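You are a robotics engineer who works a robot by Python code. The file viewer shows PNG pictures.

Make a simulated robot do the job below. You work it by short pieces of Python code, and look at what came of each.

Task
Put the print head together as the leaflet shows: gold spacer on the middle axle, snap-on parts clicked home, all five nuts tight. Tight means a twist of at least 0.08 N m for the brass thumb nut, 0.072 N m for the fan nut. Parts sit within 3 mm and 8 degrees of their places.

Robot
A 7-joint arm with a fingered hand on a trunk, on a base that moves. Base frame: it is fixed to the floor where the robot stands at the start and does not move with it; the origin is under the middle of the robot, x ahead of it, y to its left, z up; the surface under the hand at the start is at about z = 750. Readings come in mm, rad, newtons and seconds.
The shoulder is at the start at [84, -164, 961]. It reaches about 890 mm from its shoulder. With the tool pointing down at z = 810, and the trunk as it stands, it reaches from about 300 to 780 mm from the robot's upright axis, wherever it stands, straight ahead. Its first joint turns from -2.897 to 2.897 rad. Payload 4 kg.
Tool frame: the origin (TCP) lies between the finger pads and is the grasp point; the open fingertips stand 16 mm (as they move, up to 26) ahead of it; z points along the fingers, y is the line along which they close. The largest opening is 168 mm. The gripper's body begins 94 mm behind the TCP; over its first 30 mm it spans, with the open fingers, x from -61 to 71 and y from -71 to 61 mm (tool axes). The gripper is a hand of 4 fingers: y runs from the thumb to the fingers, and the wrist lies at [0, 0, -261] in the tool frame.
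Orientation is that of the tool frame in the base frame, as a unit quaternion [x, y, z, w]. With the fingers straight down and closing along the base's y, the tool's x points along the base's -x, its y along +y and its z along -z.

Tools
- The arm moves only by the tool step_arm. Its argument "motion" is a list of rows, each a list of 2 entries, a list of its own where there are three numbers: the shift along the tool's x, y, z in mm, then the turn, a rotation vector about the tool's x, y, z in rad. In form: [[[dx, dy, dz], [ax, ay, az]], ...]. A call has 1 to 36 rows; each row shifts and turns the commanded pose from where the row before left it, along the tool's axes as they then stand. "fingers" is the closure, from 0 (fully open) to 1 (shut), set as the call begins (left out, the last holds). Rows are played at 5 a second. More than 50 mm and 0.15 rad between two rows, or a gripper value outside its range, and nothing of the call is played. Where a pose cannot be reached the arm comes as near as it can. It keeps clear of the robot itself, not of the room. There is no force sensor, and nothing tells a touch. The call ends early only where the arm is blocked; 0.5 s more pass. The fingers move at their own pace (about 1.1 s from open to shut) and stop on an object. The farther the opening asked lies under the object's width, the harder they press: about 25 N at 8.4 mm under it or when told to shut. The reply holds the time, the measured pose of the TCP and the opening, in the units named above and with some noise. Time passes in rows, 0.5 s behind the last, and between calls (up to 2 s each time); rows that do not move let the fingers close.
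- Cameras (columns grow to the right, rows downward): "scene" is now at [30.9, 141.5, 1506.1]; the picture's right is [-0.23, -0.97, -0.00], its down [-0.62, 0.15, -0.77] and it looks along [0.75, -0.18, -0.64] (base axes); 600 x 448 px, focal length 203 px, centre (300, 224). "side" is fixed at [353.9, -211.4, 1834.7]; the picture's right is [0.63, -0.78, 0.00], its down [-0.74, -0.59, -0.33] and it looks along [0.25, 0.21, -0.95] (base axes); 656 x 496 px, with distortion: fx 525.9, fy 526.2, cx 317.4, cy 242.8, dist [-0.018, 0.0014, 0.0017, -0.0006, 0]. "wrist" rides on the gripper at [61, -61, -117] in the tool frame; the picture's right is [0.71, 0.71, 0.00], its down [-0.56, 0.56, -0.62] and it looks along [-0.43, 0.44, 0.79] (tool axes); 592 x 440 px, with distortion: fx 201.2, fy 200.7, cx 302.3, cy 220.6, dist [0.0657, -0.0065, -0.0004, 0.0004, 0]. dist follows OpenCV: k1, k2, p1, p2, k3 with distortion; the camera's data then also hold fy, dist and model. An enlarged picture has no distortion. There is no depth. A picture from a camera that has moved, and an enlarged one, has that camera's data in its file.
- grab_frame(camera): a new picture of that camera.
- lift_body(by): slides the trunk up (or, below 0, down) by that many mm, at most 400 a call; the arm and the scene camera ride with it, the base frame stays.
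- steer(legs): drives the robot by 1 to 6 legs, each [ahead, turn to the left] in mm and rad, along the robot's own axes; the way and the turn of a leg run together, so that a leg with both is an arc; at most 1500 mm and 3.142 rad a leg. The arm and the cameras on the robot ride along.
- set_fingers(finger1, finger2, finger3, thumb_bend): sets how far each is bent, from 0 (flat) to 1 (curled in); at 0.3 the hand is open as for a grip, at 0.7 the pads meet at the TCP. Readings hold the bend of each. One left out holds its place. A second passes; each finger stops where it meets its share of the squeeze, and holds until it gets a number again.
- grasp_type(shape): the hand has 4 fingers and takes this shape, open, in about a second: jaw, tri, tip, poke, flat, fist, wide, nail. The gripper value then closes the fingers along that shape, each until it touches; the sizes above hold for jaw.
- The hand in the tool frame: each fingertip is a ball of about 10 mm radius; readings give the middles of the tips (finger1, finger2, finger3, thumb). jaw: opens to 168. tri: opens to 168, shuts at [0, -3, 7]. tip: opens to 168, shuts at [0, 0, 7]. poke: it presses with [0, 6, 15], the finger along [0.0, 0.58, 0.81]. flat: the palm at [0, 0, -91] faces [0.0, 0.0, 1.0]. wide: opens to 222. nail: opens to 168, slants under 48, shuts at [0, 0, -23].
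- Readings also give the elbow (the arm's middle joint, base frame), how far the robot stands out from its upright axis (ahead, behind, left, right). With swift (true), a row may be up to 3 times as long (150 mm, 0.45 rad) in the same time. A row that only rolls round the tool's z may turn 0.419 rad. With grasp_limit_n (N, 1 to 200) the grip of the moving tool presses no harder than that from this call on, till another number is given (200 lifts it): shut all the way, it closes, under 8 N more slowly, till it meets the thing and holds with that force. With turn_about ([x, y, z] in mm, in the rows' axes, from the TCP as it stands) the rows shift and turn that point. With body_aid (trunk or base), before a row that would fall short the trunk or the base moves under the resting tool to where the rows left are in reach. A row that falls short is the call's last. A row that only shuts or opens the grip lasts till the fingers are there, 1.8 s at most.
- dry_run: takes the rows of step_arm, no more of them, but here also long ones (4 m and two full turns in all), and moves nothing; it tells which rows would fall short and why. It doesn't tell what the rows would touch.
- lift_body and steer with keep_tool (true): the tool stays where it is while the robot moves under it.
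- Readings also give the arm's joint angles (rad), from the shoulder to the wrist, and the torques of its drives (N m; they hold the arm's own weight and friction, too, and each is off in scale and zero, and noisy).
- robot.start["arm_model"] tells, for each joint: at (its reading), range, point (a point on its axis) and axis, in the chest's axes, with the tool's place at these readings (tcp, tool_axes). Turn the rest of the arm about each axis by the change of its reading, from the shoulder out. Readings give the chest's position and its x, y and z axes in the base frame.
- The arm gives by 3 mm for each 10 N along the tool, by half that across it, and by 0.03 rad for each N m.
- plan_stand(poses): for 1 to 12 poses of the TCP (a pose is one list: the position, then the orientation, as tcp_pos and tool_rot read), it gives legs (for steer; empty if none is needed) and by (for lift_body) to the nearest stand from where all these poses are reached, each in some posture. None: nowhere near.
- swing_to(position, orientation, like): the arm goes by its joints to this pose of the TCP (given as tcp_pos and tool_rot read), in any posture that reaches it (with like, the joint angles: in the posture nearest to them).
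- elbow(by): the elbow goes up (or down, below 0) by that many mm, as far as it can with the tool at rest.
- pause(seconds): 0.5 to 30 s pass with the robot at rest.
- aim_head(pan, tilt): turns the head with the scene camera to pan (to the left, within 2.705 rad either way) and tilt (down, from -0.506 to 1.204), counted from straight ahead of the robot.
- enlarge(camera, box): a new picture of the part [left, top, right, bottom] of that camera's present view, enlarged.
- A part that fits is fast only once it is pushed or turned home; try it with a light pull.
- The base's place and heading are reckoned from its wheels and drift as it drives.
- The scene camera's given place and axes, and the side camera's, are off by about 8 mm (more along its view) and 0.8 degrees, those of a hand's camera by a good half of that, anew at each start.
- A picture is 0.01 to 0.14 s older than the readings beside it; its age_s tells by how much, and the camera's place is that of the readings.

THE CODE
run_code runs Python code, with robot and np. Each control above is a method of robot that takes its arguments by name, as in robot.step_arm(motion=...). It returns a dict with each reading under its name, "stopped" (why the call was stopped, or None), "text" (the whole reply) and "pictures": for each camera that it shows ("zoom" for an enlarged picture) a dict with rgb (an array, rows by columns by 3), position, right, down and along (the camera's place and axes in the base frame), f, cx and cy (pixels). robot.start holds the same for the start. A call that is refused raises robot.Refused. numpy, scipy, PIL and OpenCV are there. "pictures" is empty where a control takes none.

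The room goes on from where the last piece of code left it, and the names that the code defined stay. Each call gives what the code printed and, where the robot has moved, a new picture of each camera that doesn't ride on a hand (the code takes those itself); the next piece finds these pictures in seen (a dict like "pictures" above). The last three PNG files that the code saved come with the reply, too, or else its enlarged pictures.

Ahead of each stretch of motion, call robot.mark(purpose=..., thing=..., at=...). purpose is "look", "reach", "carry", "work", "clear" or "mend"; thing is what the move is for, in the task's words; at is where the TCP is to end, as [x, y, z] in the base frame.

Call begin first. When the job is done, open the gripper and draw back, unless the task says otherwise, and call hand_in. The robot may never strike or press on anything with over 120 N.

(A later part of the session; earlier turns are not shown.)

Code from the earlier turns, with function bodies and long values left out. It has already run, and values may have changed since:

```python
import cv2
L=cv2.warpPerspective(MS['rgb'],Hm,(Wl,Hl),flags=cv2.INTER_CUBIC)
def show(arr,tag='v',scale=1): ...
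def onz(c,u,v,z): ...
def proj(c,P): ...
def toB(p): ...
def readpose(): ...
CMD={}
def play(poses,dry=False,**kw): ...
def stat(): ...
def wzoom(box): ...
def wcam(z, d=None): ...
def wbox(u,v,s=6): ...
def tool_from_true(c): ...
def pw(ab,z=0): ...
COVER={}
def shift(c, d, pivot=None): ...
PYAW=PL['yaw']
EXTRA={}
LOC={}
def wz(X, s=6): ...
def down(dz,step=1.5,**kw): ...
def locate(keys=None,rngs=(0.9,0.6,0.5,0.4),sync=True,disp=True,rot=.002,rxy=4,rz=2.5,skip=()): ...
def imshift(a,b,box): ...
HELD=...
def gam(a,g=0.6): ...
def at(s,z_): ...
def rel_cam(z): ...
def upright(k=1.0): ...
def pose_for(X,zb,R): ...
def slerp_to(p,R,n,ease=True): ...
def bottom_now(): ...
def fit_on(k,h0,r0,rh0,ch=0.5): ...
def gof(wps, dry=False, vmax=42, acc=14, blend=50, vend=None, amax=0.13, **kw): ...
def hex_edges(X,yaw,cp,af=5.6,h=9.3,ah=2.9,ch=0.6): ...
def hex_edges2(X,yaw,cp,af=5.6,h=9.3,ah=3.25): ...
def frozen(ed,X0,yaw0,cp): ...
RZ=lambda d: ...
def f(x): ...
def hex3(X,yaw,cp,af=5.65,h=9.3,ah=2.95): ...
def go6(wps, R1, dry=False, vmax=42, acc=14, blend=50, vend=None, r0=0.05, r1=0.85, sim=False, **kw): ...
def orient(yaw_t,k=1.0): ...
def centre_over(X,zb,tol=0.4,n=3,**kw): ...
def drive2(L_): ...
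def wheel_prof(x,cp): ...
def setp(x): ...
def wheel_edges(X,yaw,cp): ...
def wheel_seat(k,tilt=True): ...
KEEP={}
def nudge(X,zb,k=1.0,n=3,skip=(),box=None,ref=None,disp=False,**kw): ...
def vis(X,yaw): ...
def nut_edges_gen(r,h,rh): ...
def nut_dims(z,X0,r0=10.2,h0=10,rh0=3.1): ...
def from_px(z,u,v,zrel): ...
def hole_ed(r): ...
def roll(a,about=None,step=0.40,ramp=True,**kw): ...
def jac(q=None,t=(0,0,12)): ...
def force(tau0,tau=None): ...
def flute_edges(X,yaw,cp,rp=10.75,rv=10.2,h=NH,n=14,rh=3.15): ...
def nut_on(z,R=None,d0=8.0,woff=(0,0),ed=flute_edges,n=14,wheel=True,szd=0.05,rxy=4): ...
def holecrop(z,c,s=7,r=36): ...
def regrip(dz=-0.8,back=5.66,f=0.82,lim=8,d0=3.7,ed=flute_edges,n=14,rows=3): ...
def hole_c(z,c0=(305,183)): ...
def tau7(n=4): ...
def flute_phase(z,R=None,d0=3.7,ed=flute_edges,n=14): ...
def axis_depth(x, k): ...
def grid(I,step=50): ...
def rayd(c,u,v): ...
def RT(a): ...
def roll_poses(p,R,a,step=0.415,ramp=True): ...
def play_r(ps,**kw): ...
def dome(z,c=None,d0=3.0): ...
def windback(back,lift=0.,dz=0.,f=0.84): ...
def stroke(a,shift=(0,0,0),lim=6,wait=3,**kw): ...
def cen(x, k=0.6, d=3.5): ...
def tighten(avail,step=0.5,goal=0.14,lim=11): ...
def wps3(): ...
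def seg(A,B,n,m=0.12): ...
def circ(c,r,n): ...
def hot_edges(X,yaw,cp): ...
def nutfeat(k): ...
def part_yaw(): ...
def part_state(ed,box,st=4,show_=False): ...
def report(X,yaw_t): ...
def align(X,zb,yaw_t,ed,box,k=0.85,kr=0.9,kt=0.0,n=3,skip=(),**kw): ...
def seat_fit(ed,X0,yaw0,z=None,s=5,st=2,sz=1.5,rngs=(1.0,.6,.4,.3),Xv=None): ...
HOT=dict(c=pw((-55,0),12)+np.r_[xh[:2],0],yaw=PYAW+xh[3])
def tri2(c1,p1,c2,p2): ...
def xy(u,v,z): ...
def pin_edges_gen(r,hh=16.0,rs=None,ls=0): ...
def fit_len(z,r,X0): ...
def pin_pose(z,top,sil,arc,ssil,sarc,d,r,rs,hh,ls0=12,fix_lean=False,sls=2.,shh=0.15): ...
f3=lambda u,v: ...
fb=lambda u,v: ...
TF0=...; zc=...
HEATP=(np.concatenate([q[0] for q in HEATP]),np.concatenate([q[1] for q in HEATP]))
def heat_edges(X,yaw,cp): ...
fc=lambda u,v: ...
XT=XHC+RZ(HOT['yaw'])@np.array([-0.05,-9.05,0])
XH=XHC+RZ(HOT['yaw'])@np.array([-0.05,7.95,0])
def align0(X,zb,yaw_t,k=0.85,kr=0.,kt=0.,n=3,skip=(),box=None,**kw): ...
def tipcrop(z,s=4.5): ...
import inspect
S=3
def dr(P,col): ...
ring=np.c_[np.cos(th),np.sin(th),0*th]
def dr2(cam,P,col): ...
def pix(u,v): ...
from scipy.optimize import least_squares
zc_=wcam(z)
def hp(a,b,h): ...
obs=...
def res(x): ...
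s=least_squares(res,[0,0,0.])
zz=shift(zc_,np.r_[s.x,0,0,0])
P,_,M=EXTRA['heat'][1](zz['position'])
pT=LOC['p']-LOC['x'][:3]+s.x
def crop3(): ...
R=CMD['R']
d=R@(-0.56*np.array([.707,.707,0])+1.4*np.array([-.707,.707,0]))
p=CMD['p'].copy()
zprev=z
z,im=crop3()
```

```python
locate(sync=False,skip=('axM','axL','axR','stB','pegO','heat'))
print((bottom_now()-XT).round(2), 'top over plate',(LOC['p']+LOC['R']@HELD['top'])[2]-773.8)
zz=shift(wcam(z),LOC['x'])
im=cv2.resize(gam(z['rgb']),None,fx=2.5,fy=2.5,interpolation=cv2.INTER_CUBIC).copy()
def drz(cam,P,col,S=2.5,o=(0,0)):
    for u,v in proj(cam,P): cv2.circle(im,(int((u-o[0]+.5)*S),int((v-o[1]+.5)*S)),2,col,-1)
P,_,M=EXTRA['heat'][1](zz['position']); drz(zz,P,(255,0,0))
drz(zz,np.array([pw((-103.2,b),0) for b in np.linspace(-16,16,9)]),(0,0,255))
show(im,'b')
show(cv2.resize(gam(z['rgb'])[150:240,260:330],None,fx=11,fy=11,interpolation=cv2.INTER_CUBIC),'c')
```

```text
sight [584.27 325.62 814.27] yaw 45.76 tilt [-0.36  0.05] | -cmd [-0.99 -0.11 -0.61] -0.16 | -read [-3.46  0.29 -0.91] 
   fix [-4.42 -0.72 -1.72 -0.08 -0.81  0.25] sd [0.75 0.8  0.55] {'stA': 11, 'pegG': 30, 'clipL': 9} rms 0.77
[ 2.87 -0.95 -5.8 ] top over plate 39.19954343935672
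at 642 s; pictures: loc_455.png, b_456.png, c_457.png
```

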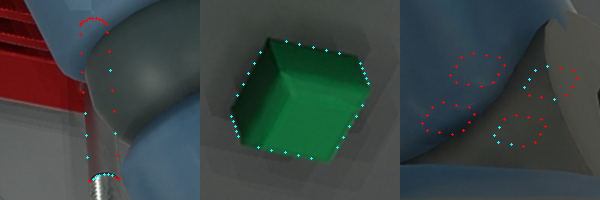

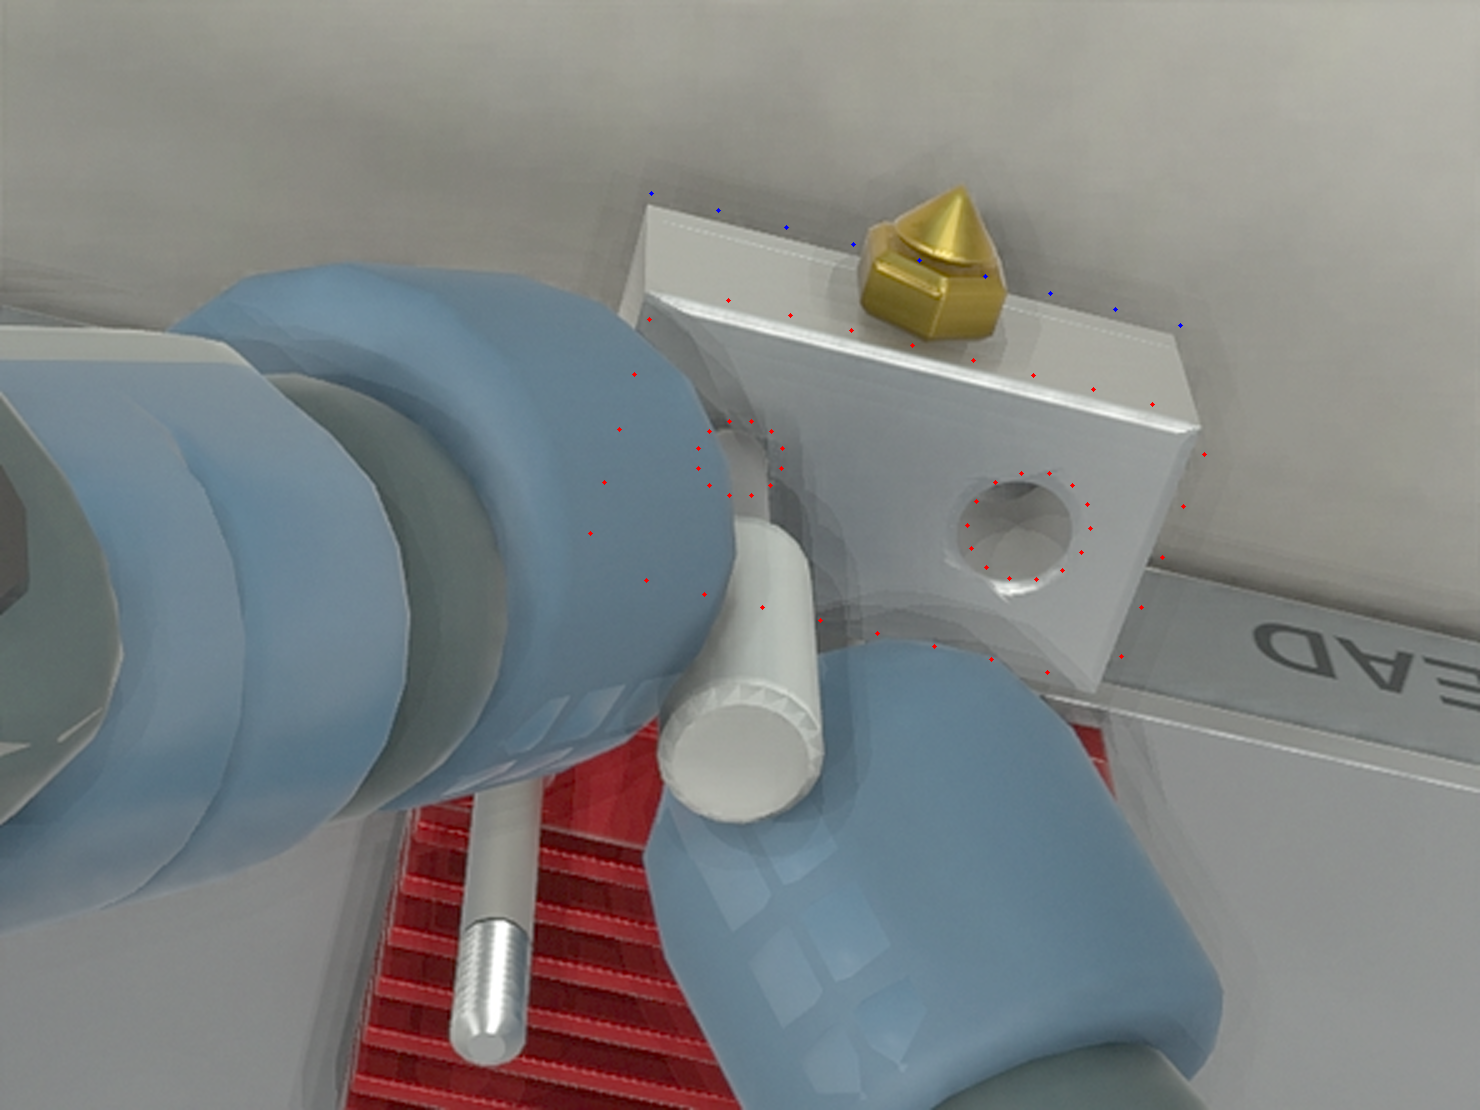

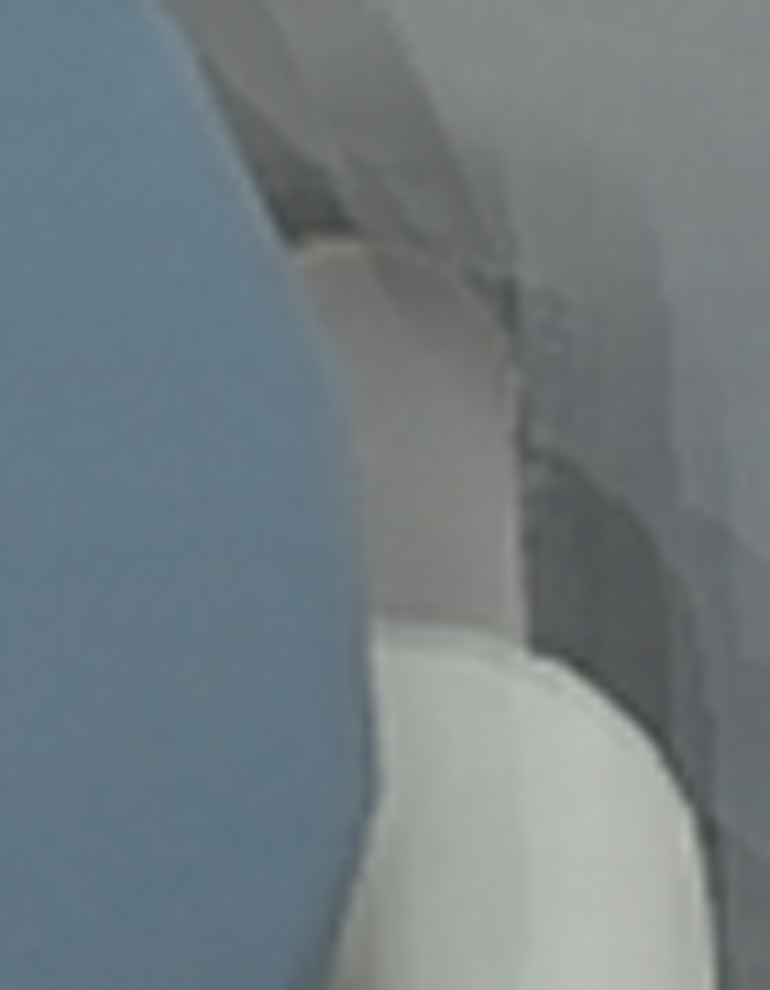

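```python
COVER['stA']=24; COVER['stB']=22
LOC['bias']=np.array([0,0,2.])
locate(keys=['stB','stA','pegG','nutM','nutR'],sync=False)
print((bottom_now()-XT).round(2), 'top over plate',(LOC['p']+LOC['R']@HELD['top'])[2]-773.8)
zz=shift(wcam(z),LOC['x'])
im=cv2.resize(gam(z['rgb']),None,fx=2.5,fy=2.5,interpolation=cv2.INTER_CUBIC).copy()
P,_,M=EXTRA['heat'][1](zz['position']); drz(zz,P,(255,0,0))
drz(zz,np.array([pw((-103.2,b),0) for b in np.linspace(-16,16,9)]),(0,0,255))
drz(zz,hot_edges(HOT['c'],HOT['yaw'],None)[0],(0,255,0))
show(im,'b')
```

```text
sight [584.57 326.   814.8 ] yaw 45.39 tilt [-1.2   0.08] | -cmd [-0.69  0.27 -0.08] -0.53 | -read [-3.16  0.67 -0.37] 
   fix [-2.34  0.14  0.02 -0.05  0.03 -0.12] sd [0.16 0.2  0.25] {'stB': 25, 'stA': 13, 'pegG': 30, 'nutM': 36, 'nutR': 36} rms 0.98
[ 2.68 -0.55 -5.25] top over plate 39.751657165130496
at 642 s; pictures: loc_458.png, b_459.png
```

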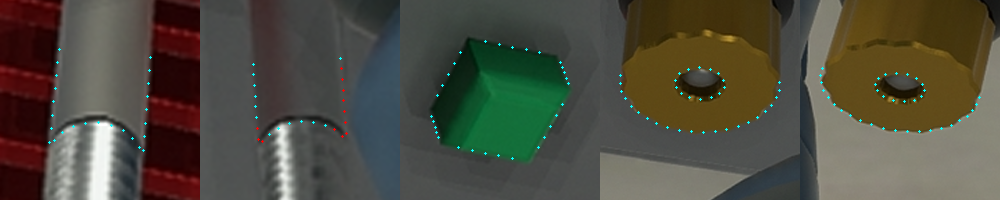

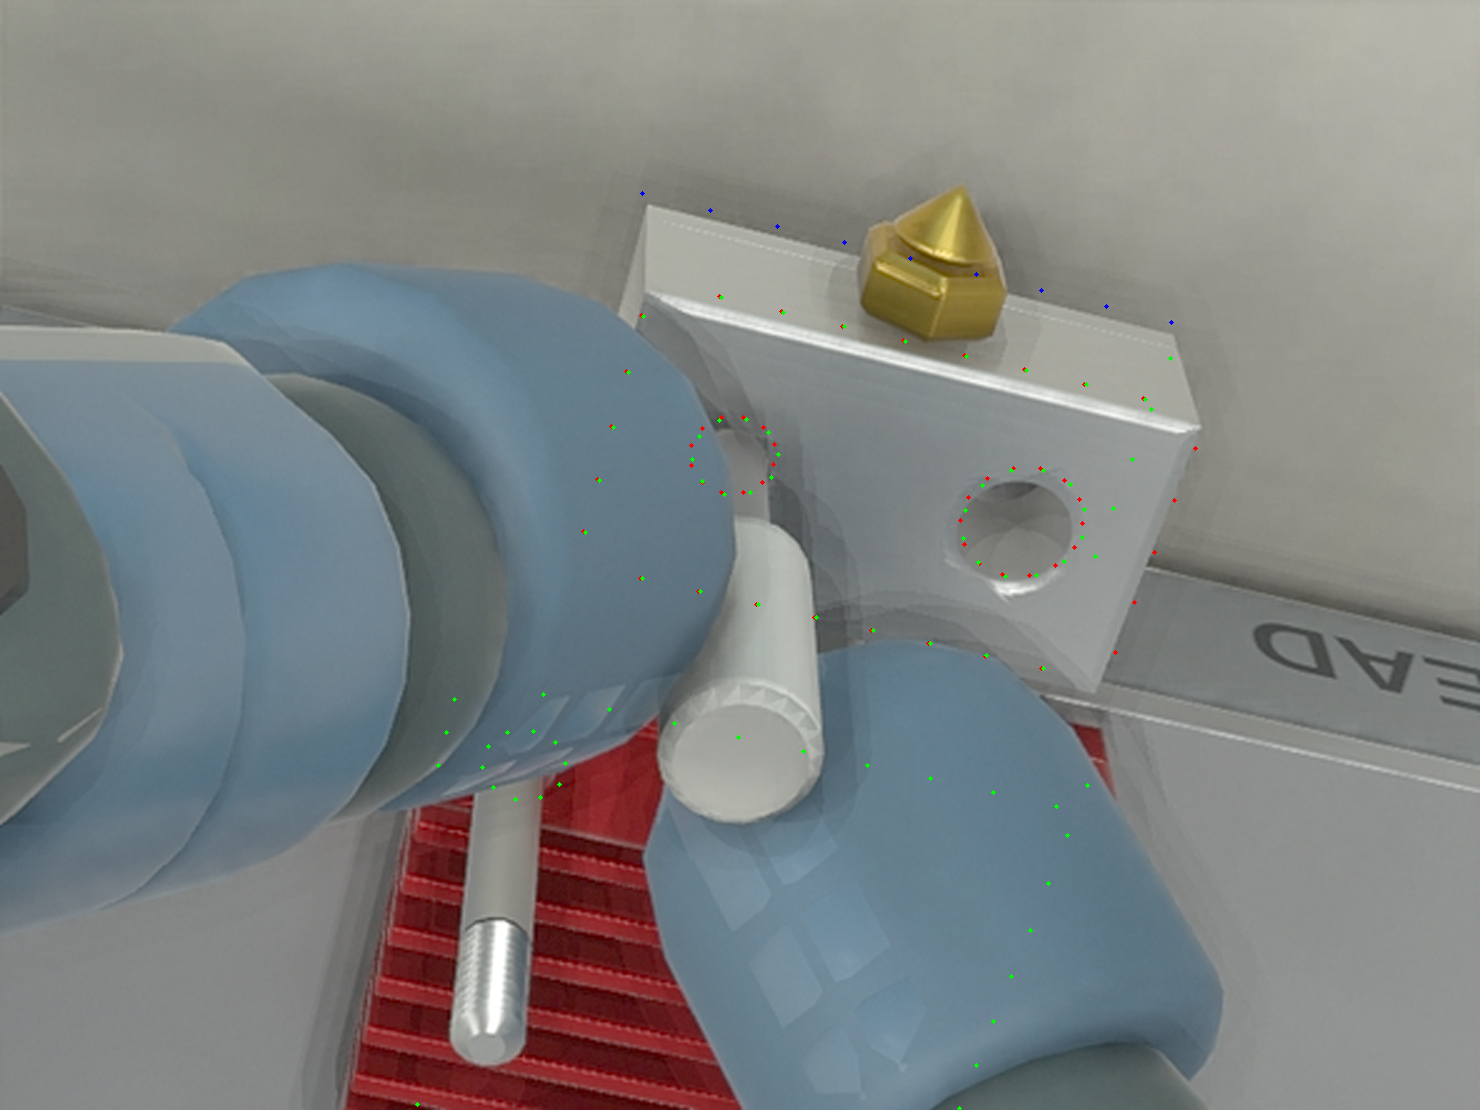

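```python
z2=wzoom(wbox(305,215,6)); zz=shift(wcam(z2),LOC['x'])
im=cv2.resize(gam(z2['rgb']),None,fx=3,fy=3,interpolation=cv2.INTER_CUBIC).copy()
Rh=RZ(HOT['yaw'])
def hm(a,b,h): return HOT['c']+Rh@np.array([a,b,h-12.])
def box_pts(a0,a1,b0,b1,h): 
    t=np.linspace(0,1,12); return np.array([hm(a0+(a1-a0)*s,b,h) for s in t for b in (b0,b1)]+[hm(a,b0+(b1-b0)*s,h) for s in t for a in (a0,a1)])
drz(zz,box_pts(-21,21,-21,21,12),(0,255,0),3); drz(zz,box_pts(-21,21,-21,21,0),(0,0,255),3)
drz(zz,box_pts(-48,-30,-16,16,12),(255,0,0),3); drz(zz,box_pts(-48,-30,-16,16,0),(0,0,255),3)
show(im,'b')
print(HEATP[0].round(2)[:40].tolist())
```

```text
[[-48.0, -12.16, -0.2], [-48.0, -8.69, -0.2], [-48.0, -5.21, -0.2], [-48.0, -1.74, -0.2], [-48.0, 1.74, -0.2], [-48.0, 5.21, -0.2], [-48.0, 8.69, -0.2], [-48.0, 12.16, -0.2], [-45.84, 16.0, -0.2], [-42.42, 16.0, -0.2], [-39.0, 16.0, -0.2], [-35.58, 16.0, -0.2], [-32.16, 16.0, -0.2], [-45.84, -16.0, -0.2], [-42.42, -16.0, -0.2], [-39.0, -16.0, -0.2], [-35.58, -16.0, -0.2], [-32.16, -16.0, -0.2], [-30.0, -12.16, -0.2], [-30.0, -8.69, -0.2], [-30.0, -5.21, -0.2], [-30.0, -1.74, -0.2], [-30.0, 1.74, -0.2], [-30.0, 5.21, -0.2], [-30.0, 8.69, -0.2], [-30.0, 12.16, -0.2], [-35.55, 7.95, 0.0], [-35.9, 9.47, 0.0], [-36.87, 10.69, 0.0], [-38.27, 11.36, 0.0], [-39.83, 11.36, 0.0], [-41.23, 10.69, 0.0], [-42.2, 9.47, 0.0], [-42.55, 7.95, 0.0], [-42.2, 6.43, 0.0], [-41.23, 5.21, 0.0], [-39.83, 4.54, 0.0], [-38.27, 4.54, 0.0], [-36.87, 5.21, 0.0], [-35.9, 6.43, 0.0]]
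at 642 s; pictures: b_460.png
```

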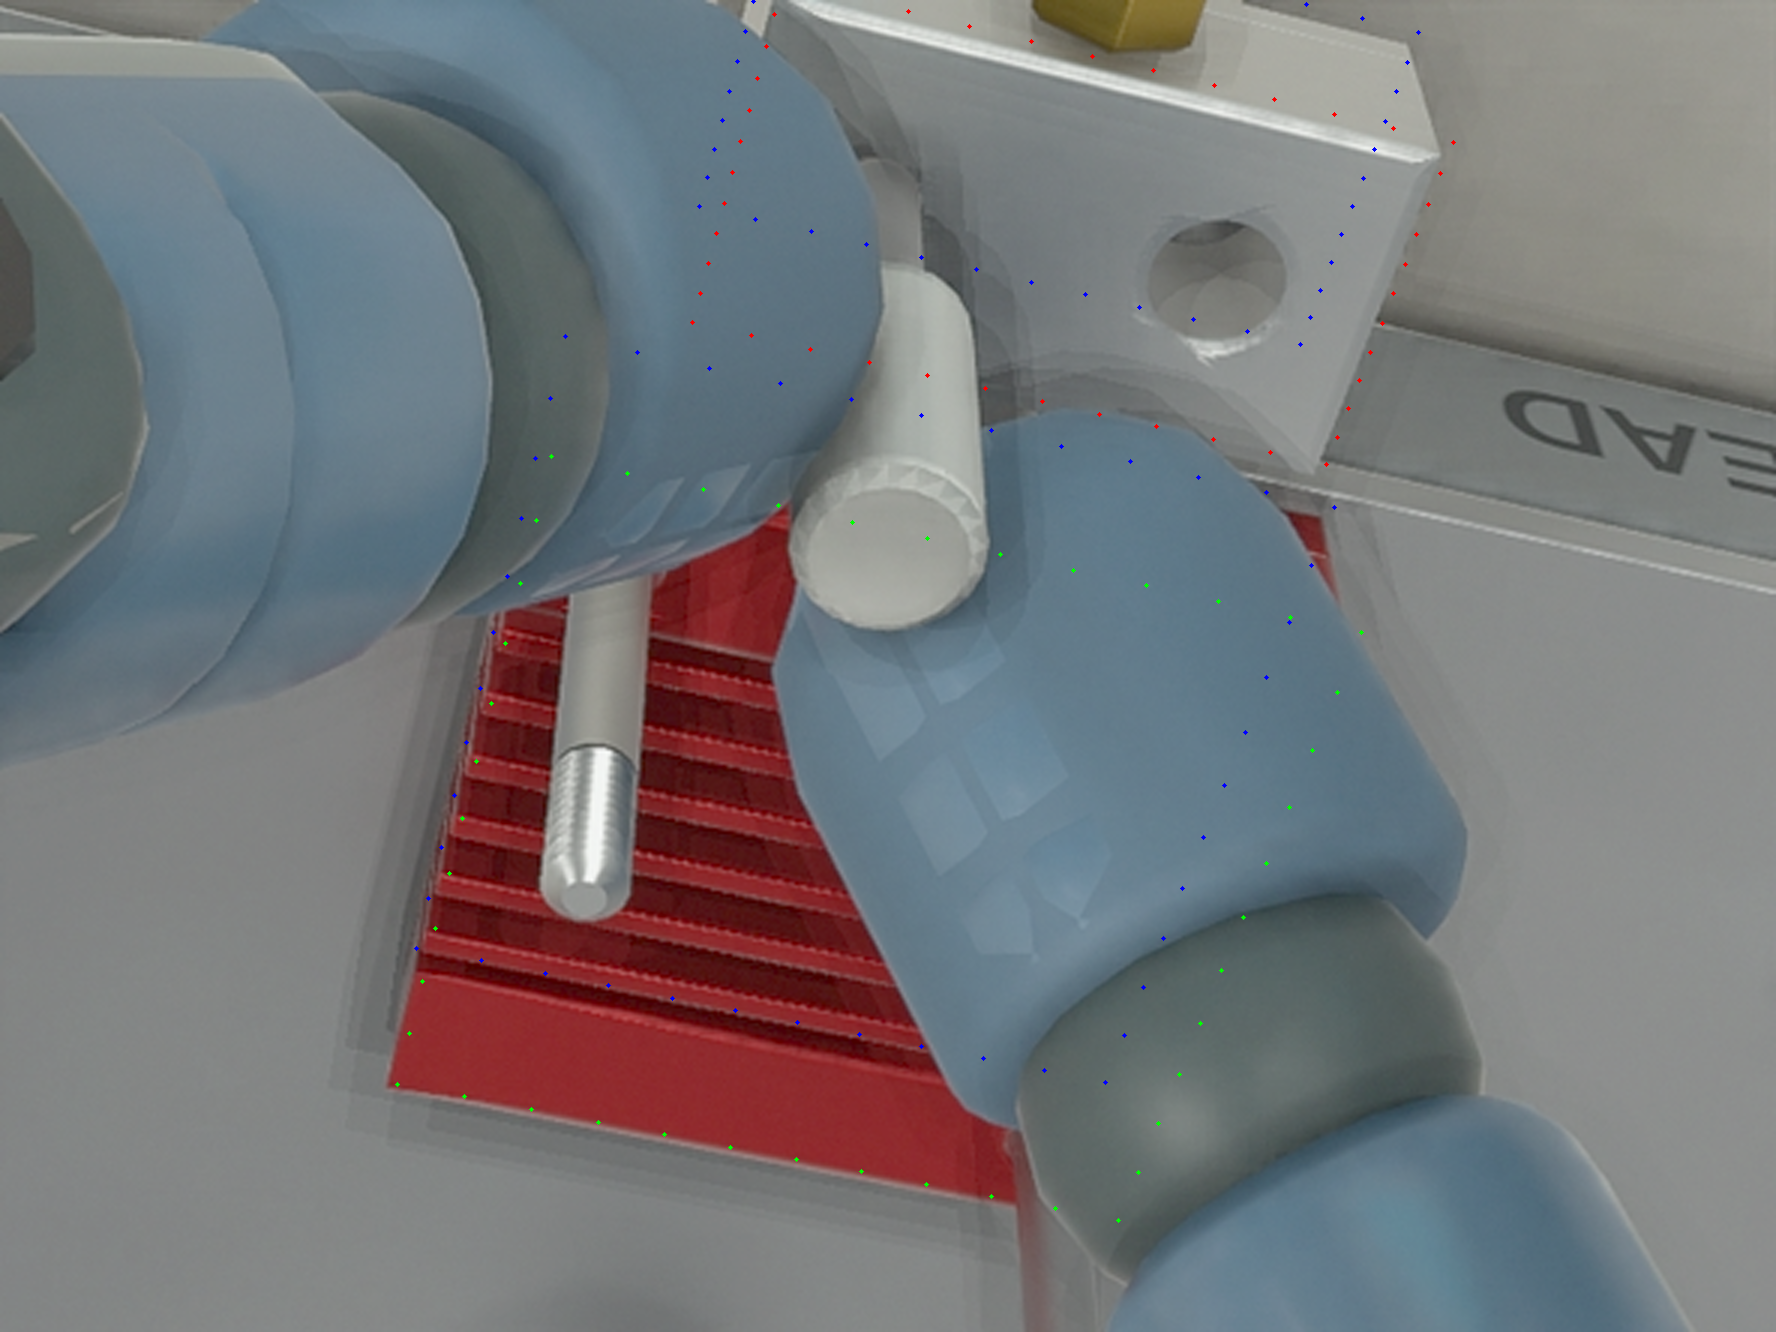

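```python
k=KEEP['pins1']; print(type(k), k.keys() if isinstance(k,dict) else len(k))
show(cv2.resize(gam(k['rgb']),None,fx=2.5,fy=2.5,interpolation=cv2.INTER_CUBIC),'k')
show(cv2.resize(gam(zc['rgb'])[40:300,230:420],None,fx=4.5,fy=4.5,interpolation=cv2.INTER_CUBIC),'zc')
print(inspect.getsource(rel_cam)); print(L.shape)
show(cv2.resize(L[1000:,:],None,fx=0.9,fy=0.9,interpolation=cv2.INTER_CUBIC),'l')
```

```text
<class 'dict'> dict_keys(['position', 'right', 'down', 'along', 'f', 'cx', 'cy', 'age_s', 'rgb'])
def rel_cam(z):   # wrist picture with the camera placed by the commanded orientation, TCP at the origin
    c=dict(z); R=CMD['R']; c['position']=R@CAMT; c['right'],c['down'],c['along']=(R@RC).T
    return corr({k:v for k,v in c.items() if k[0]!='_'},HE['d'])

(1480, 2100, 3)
at 642 s; pictures: k_461.png, zc_462.png, l_463.png
```

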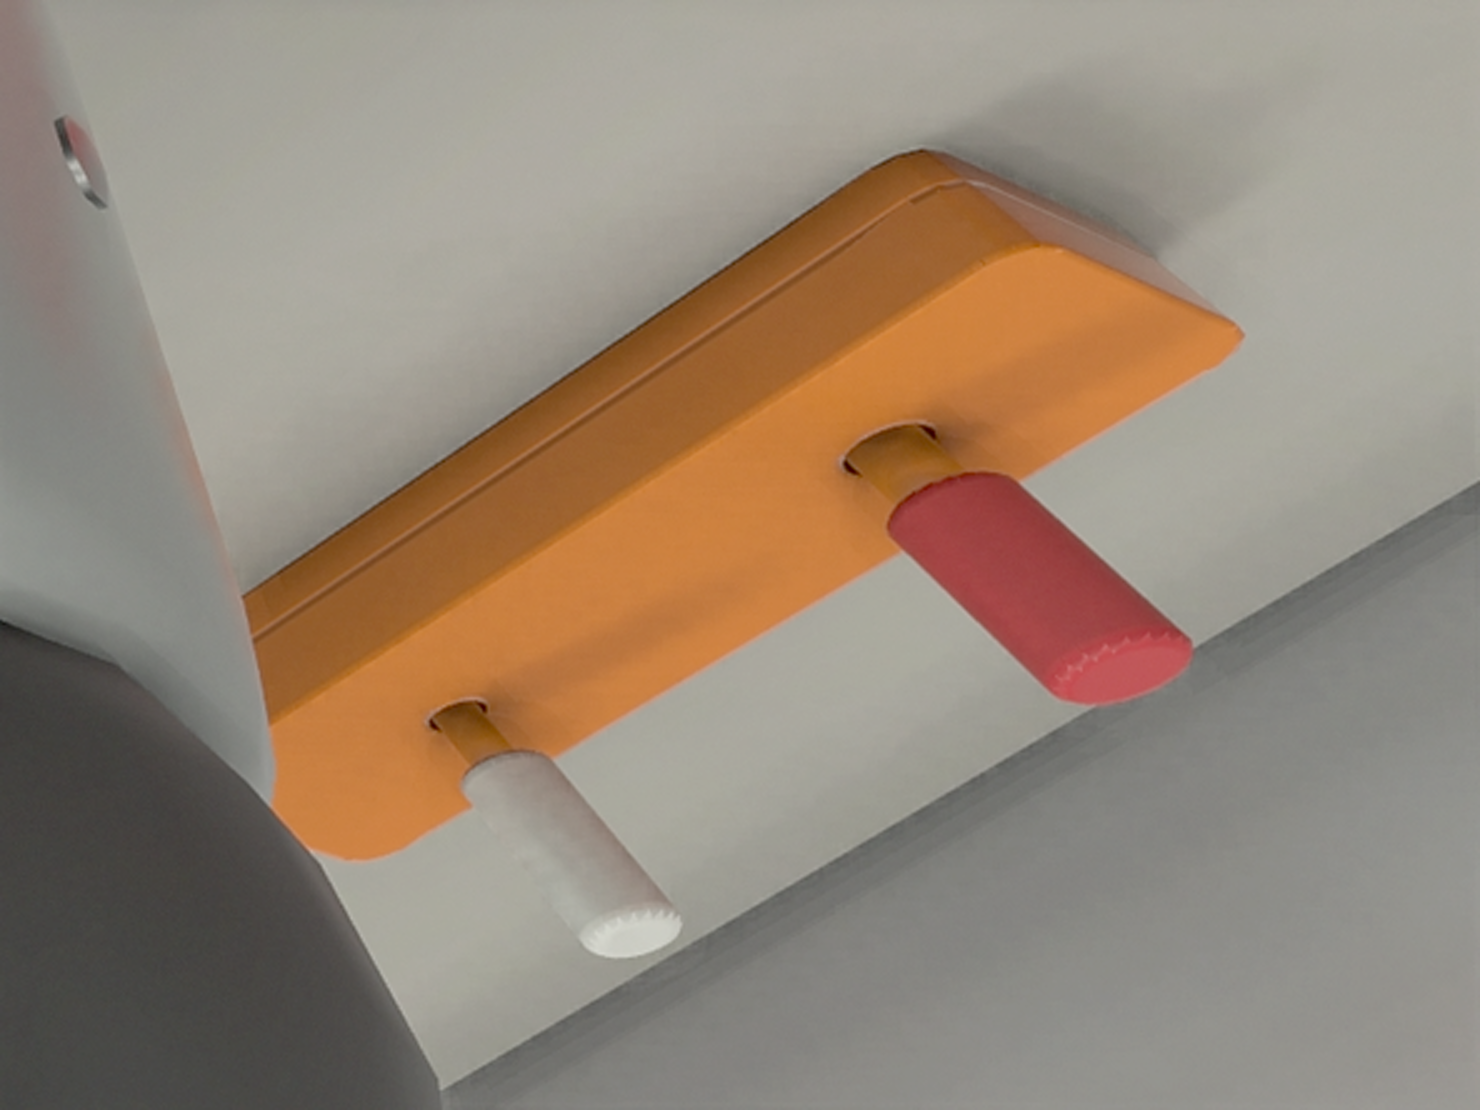

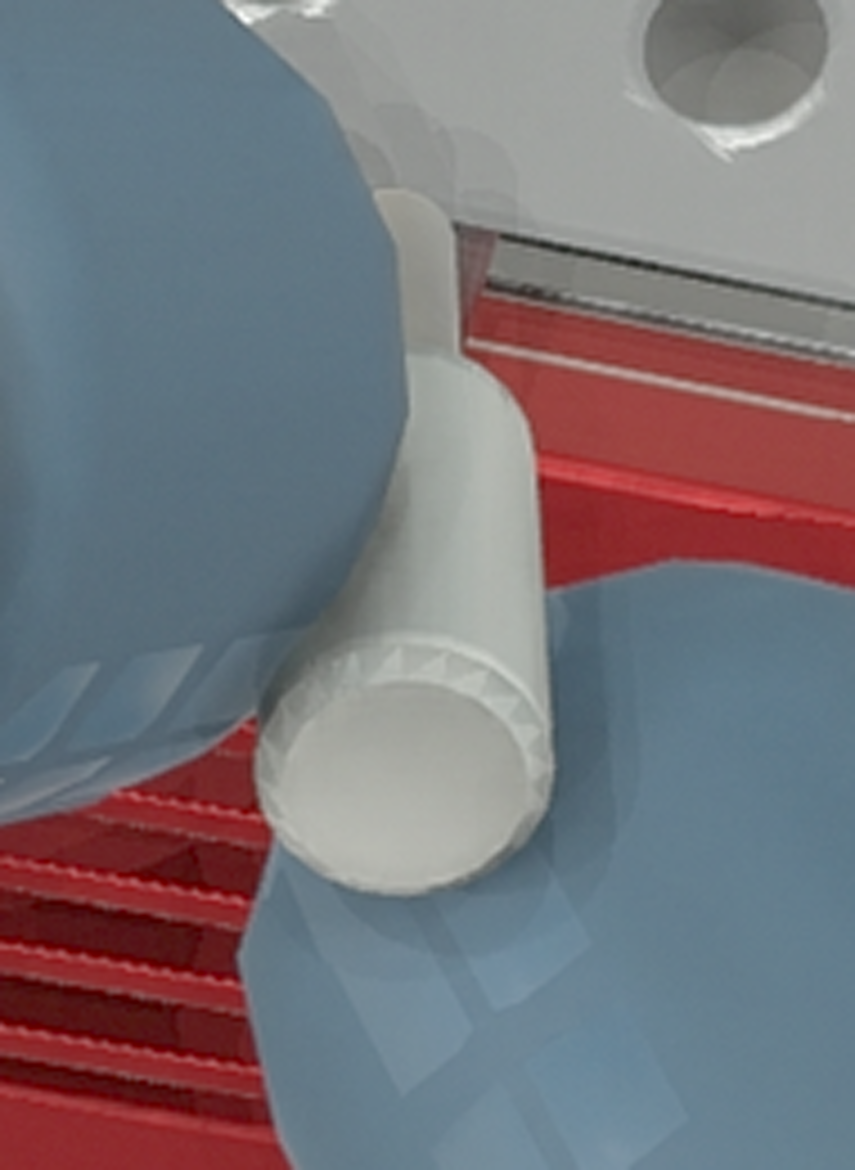

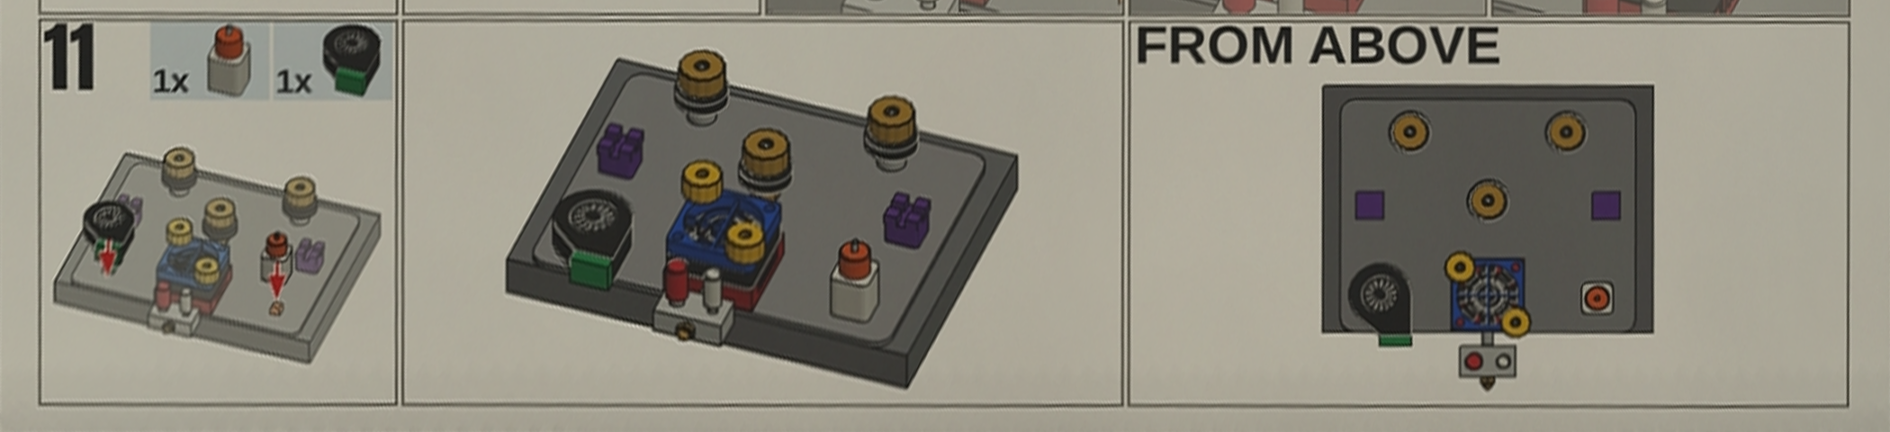

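```python
down(3.0,step=1.0)
zprev=z
z,im=crop3(); show(im,'b'); print('F',force(TF0).round(2),readpose()[0])
print('heater shift',imshift(zprev,z,(360,150,470,260))[0]*3,'pin shift',imshift(zprev,z,(266,275,324,325))[0]*3)
```

```text
t 642.6 read-cmd [ 2.87 -0.79  0.29] [ 0.34 -0.2  -0.25] cmd [585.26 325.73 811.88] 45.9 w 0.0 tips [0.1, 11.6, 6.7] [-0.4, -10.2, 7.7] 
 q [0.283, -1.977, 0.723, 1.73, -0.028, 0.691, 0.581] tau [0.11, -0.01, -13.7, -4.3, -0.08, -0.02, 0.02] chest z 1100.4
F [ 0.04  0.21 -0.32  0.  ] [588.13 324.94 812.18]
heater shift [15.86  2.27] pin shift [-1.07  4.02]
at 643 s; pictures: scene, side, b_464.png
```

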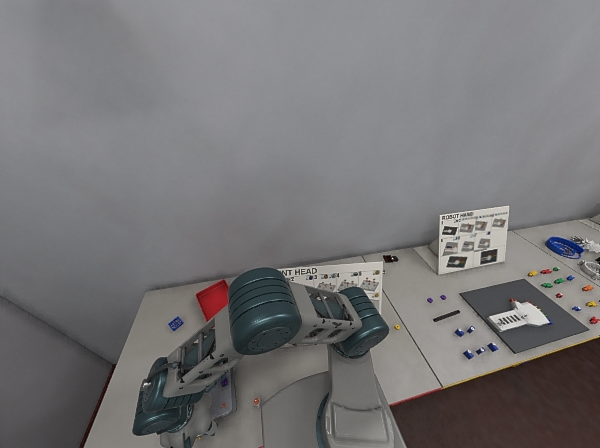

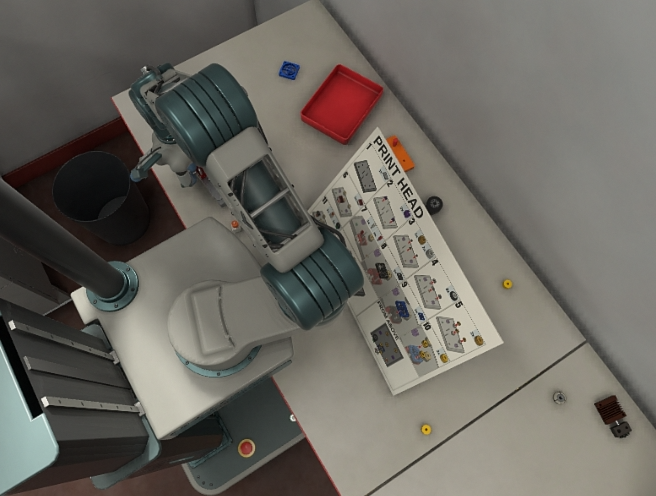

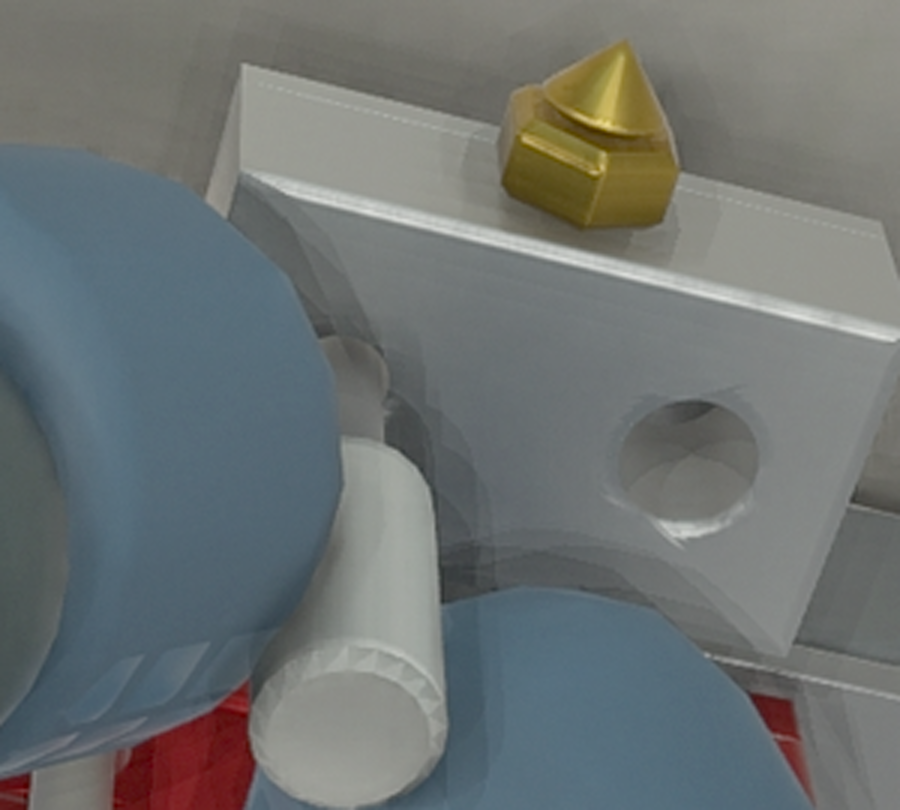

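```python
KS=['stB','stA','pegG','nutM','nutR']
LOC['bias']=np.array([-2.3,0.1,0.])
def pinoff(toppx,depth=(1.28,-1.5)):
    locate(keys=KS,sync=False,disp=False)
    zz=shift(wcam(z),LOC['x'])
    for dpt in depth:
        X=onz(zz,*pix(*toppx),LOC['p'][2]-dpt); print(' depth',dpt,'top - XT',(X-XT).round(2),'plate axes',(RZ(-PYAW)@(X-XT)).round(2))
    return zz
zz=pinoff((349,738))
for uv in ((689,468),(338,383)): X=onz(zz,*pix(*uv),XT[2]); print((RZ(-PYAW)@(X-pw((0,0),0))).round(2))
```

```text
sight [585.56 325.73 812.68] yaw 45.4 tilt [-1.24  0.1 ] | -cmd [0.3 0.  0.8] -0.53 | -read [-2.57  0.79  0.5 ] 
   fix [-1.47  1.33  0.35 -0.02 -0.02 -0.21] sd [0.16 0.19 0.25] {'stB': 25, 'stA': 12, 'pegG': 30, 'nutM': 36, 'nutR': 36} rms 0.98
 depth 1.28 top - XT [ 3.72 -0.18 25.59] plate axes [ 3.65  0.73 25.59]
 depth -1.5 top - XT [ 1.93 -0.25 28.37] plate axes [ 1.93  0.23 28.37]
[-93.3    8.44  12.  ]
[-93.53  -8.65  12.  ]
at 643 s; pictures: loc_465.png
```

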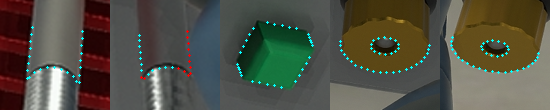

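```python
R=CMD['R']; p=CMD['p'].copy(); d=RZ(PYAW)@np.array([-1.6,-0.2,0])
play([(p+d*.6-[0,0,.8],R),(p+d-[0,0,2],R),(p+d-[0,0,3.1],R),(p+d-[0,0,4],R)]); stat()
zprev=z
z,im=crop3(); show(im,'b'); print('F',force(TF0).round(2),readpose()[0])
print('heater shift',imshift(zprev,z,(360,150,470,260))[0]*3,'pin shift',imshift(zprev,z,(266,275,324,325))[0]*3)
```

```text
t 643.7 read-cmd [ 1.37 -0.49  1.19] [ 0.3  -0.3  -0.25] cmd [583.66 325.92 807.88] 45.9 w 0.0 tips [0.1, 11.6, 6.7] [-0.4, -10.2, 7.7] 
 q [0.279, -1.981, 0.733, 1.733, -0.028, 0.679, 0.588] tau [0.04, -0.28, -13.46, -4.07, -0.15, -0.07, -0.01] chest z 1100.4
F [ 0.27  0.09  0.58 -0.03] [585.03 325.44 809.08]
heater shift [14.52 61.36] pin shift [  5.76 -11.17]
at 644 s; pictures: scene, side, b_466.png
```

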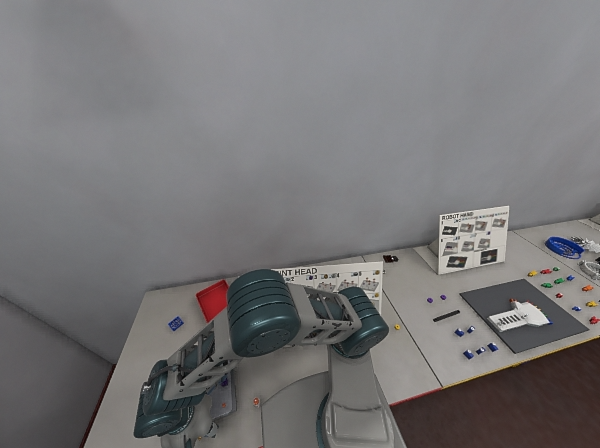

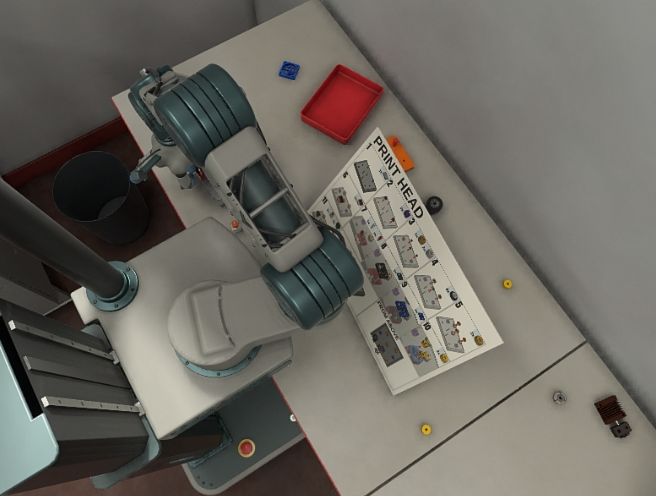

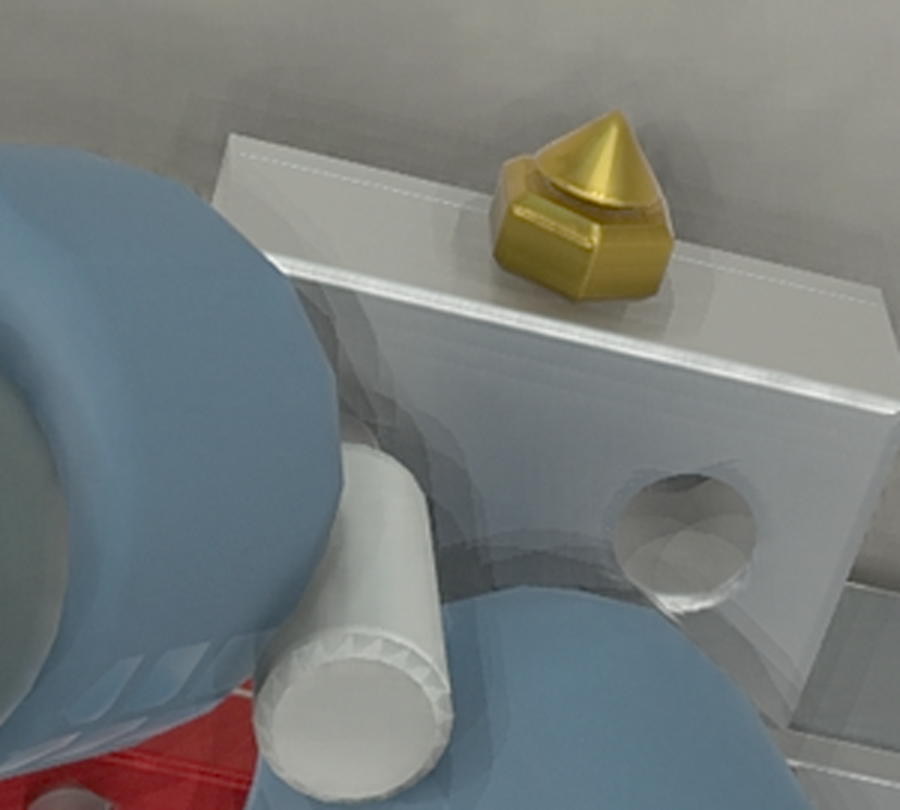

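```python
R=CMD['R']; p=CMD['p'].copy(); d=RZ(PYAW)@np.array([0.6,-0.4,0])
play([(p+d*.7-[0,0,1.1],R),(p+d-[0,0,2.4],R),(p+d-[0,0,3.5],R)]); stat()
zprev=z
z,im=crop3(); show(im,'b'); print('F',force(TF0).round(2),readpose()[0])
print('pin shift',imshift(zprev,z,(266,275,324,325))[0]*3)
zz=pinoff((352,730))
```

```text
t 644.5 read-cmd [ 1.09 -0.65  1.29] [ 0.19 -0.26 -0.25] cmd [584.14 325.39 804.38] 45.9 w 0.0 tips [0.1, 11.6, 6.7] [-0.4, -10.2, 7.7] 
 q [0.279, -1.979, 0.742, 1.733, -0.028, 0.67, 0.586] tau [-0.87, 0.02, -13.17, -4.26, -0.03, -0.04, 0.08] chest z 1100.4
F [ 0.15 -0.16  1.01  0.06] [585.23 324.74 805.67]
pin shift [-2.59  3.64]
sight [583.42 325.53 804.68] yaw 45.45 tilt [-1.21  0.1 ] | -cmd [-0.72  0.14  0.3 ] -0.48 | -read [-1.81  0.79 -0.99] 
   fix [-2.27  0.74 -0.29  0.02  0.05 -0.12] sd [0.15 0.19 0.26] {'stB': 24, 'stA': 23, 'pegG': 30, 'nutM': 27, 'nutR': 28} rms 0.95
 depth 1.28 top - XT [ 1.19 -0.27 17.6 ] plate axes [ 1.22  0.02 17.6 ]
 depth -1.5 top - XT [-0.6  -0.34 20.38] plate axes [-0.5  -0.48 20.38]
at 645 s; pictures: scene, side, b_467.png, loc_468.png
```

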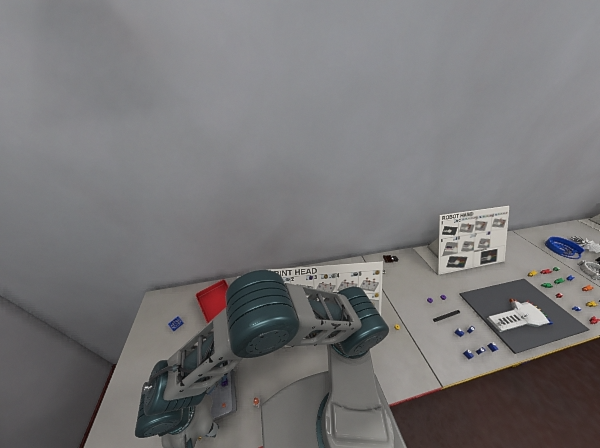

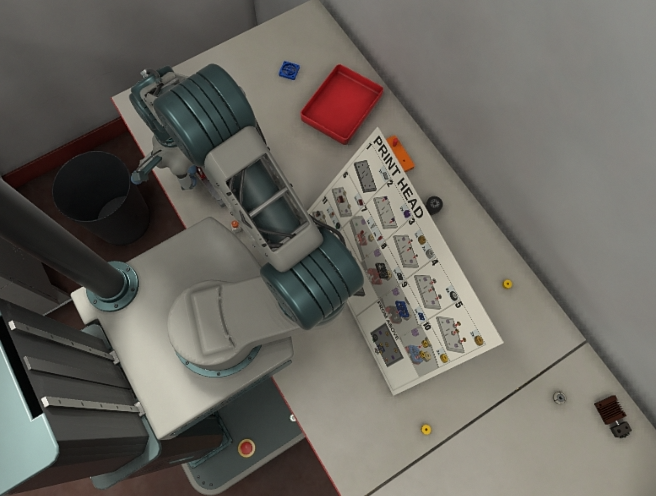

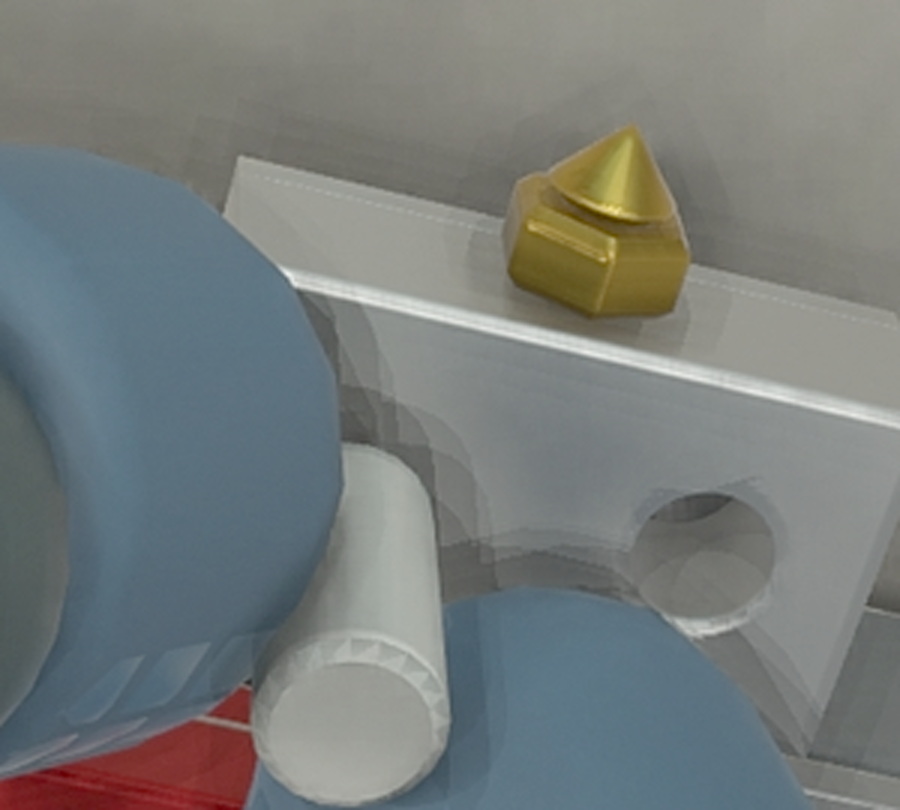

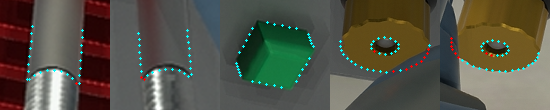

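```python
R=CMD['R']; p=CMD['p'].copy()
robot.mark(purpose='clear',thing='white pin',at=list(toB(p+[0,0,26])))
play([(p+[0,0,.5],R),(p+[0,0,1],R),(p+[0,0,1.5],R),(p+[0,0,4],R),(p+[0,0,10],R),(p+[0,0,19],R),(p+[0,0,26],R)],fingers=0.85); stat()
locate(keys=KS+['heat'],sync=True,disp=True)
z=wz(XT+[0,0,8]); 
im=cv2.resize(gam(z['rgb']),None,fx=3,fy=3,interpolation=cv2.INTER_CUBIC).copy()
XT2=pw((-93.5,-8.55),12)
for h,r,col in ((0,2.4,(0,255,0)),(4,4,(255,0,0)),(22,3.3,(255,0,0))): drz(z,XT2+[0,0,h]+ring*r,col,3)
show(im[200:1100,400:1400],'b')
```

```text
t 647.1 read-cmd [2.48 0.13 1.79] [ 0.34 -0.2  -0.25] cmd [584.14 325.39 830.38] 45.9 w 25.2 tips [0.0, 22.0, 7.8] [0.1, -22.1, 6.4] 
 q [0.278, -1.976, 0.675, 1.74, -0.03, 0.73, 0.586] tau [-0.76, 0.11, -13.04, -4.81, -0.09, 0.07, 0.07] chest z 1100.4
sight [584.07 325.84 830.79] yaw 45.28 tilt [-1.19  0.09] | -cmd [-0.07  0.45  0.4 ] -0.64 | -read [-2.56  0.33 -1.39] 
   fix [-0.55  2.15 -0.5   0.04 -0.02 -0.25] sd [0.2  0.21 0.28] {'stB': 25, 'stA': 9, 'pegG': 30, 'nutM': 36, 'nutR': 36, 'heat': 41} rms 1.22
Traceback (most recent call last):
  File "code331", line 4, in <module>
    locate(keys=KS+['heat'],sync=True,disp=True)
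    ~~~~~~^^^^^^^^^^^^^^^^^^^^^^^^^^^^^^^^^^^^^^
  File "code41", line 39, in locate
    elif sync: raise RuntimeError('poor fit')
               ^^^^^^^^^^^^^^^^^^^^^^^^^^^^^^
RuntimeError: poor fit
at 647 s; pictures: scene, side, loc_469.png
```

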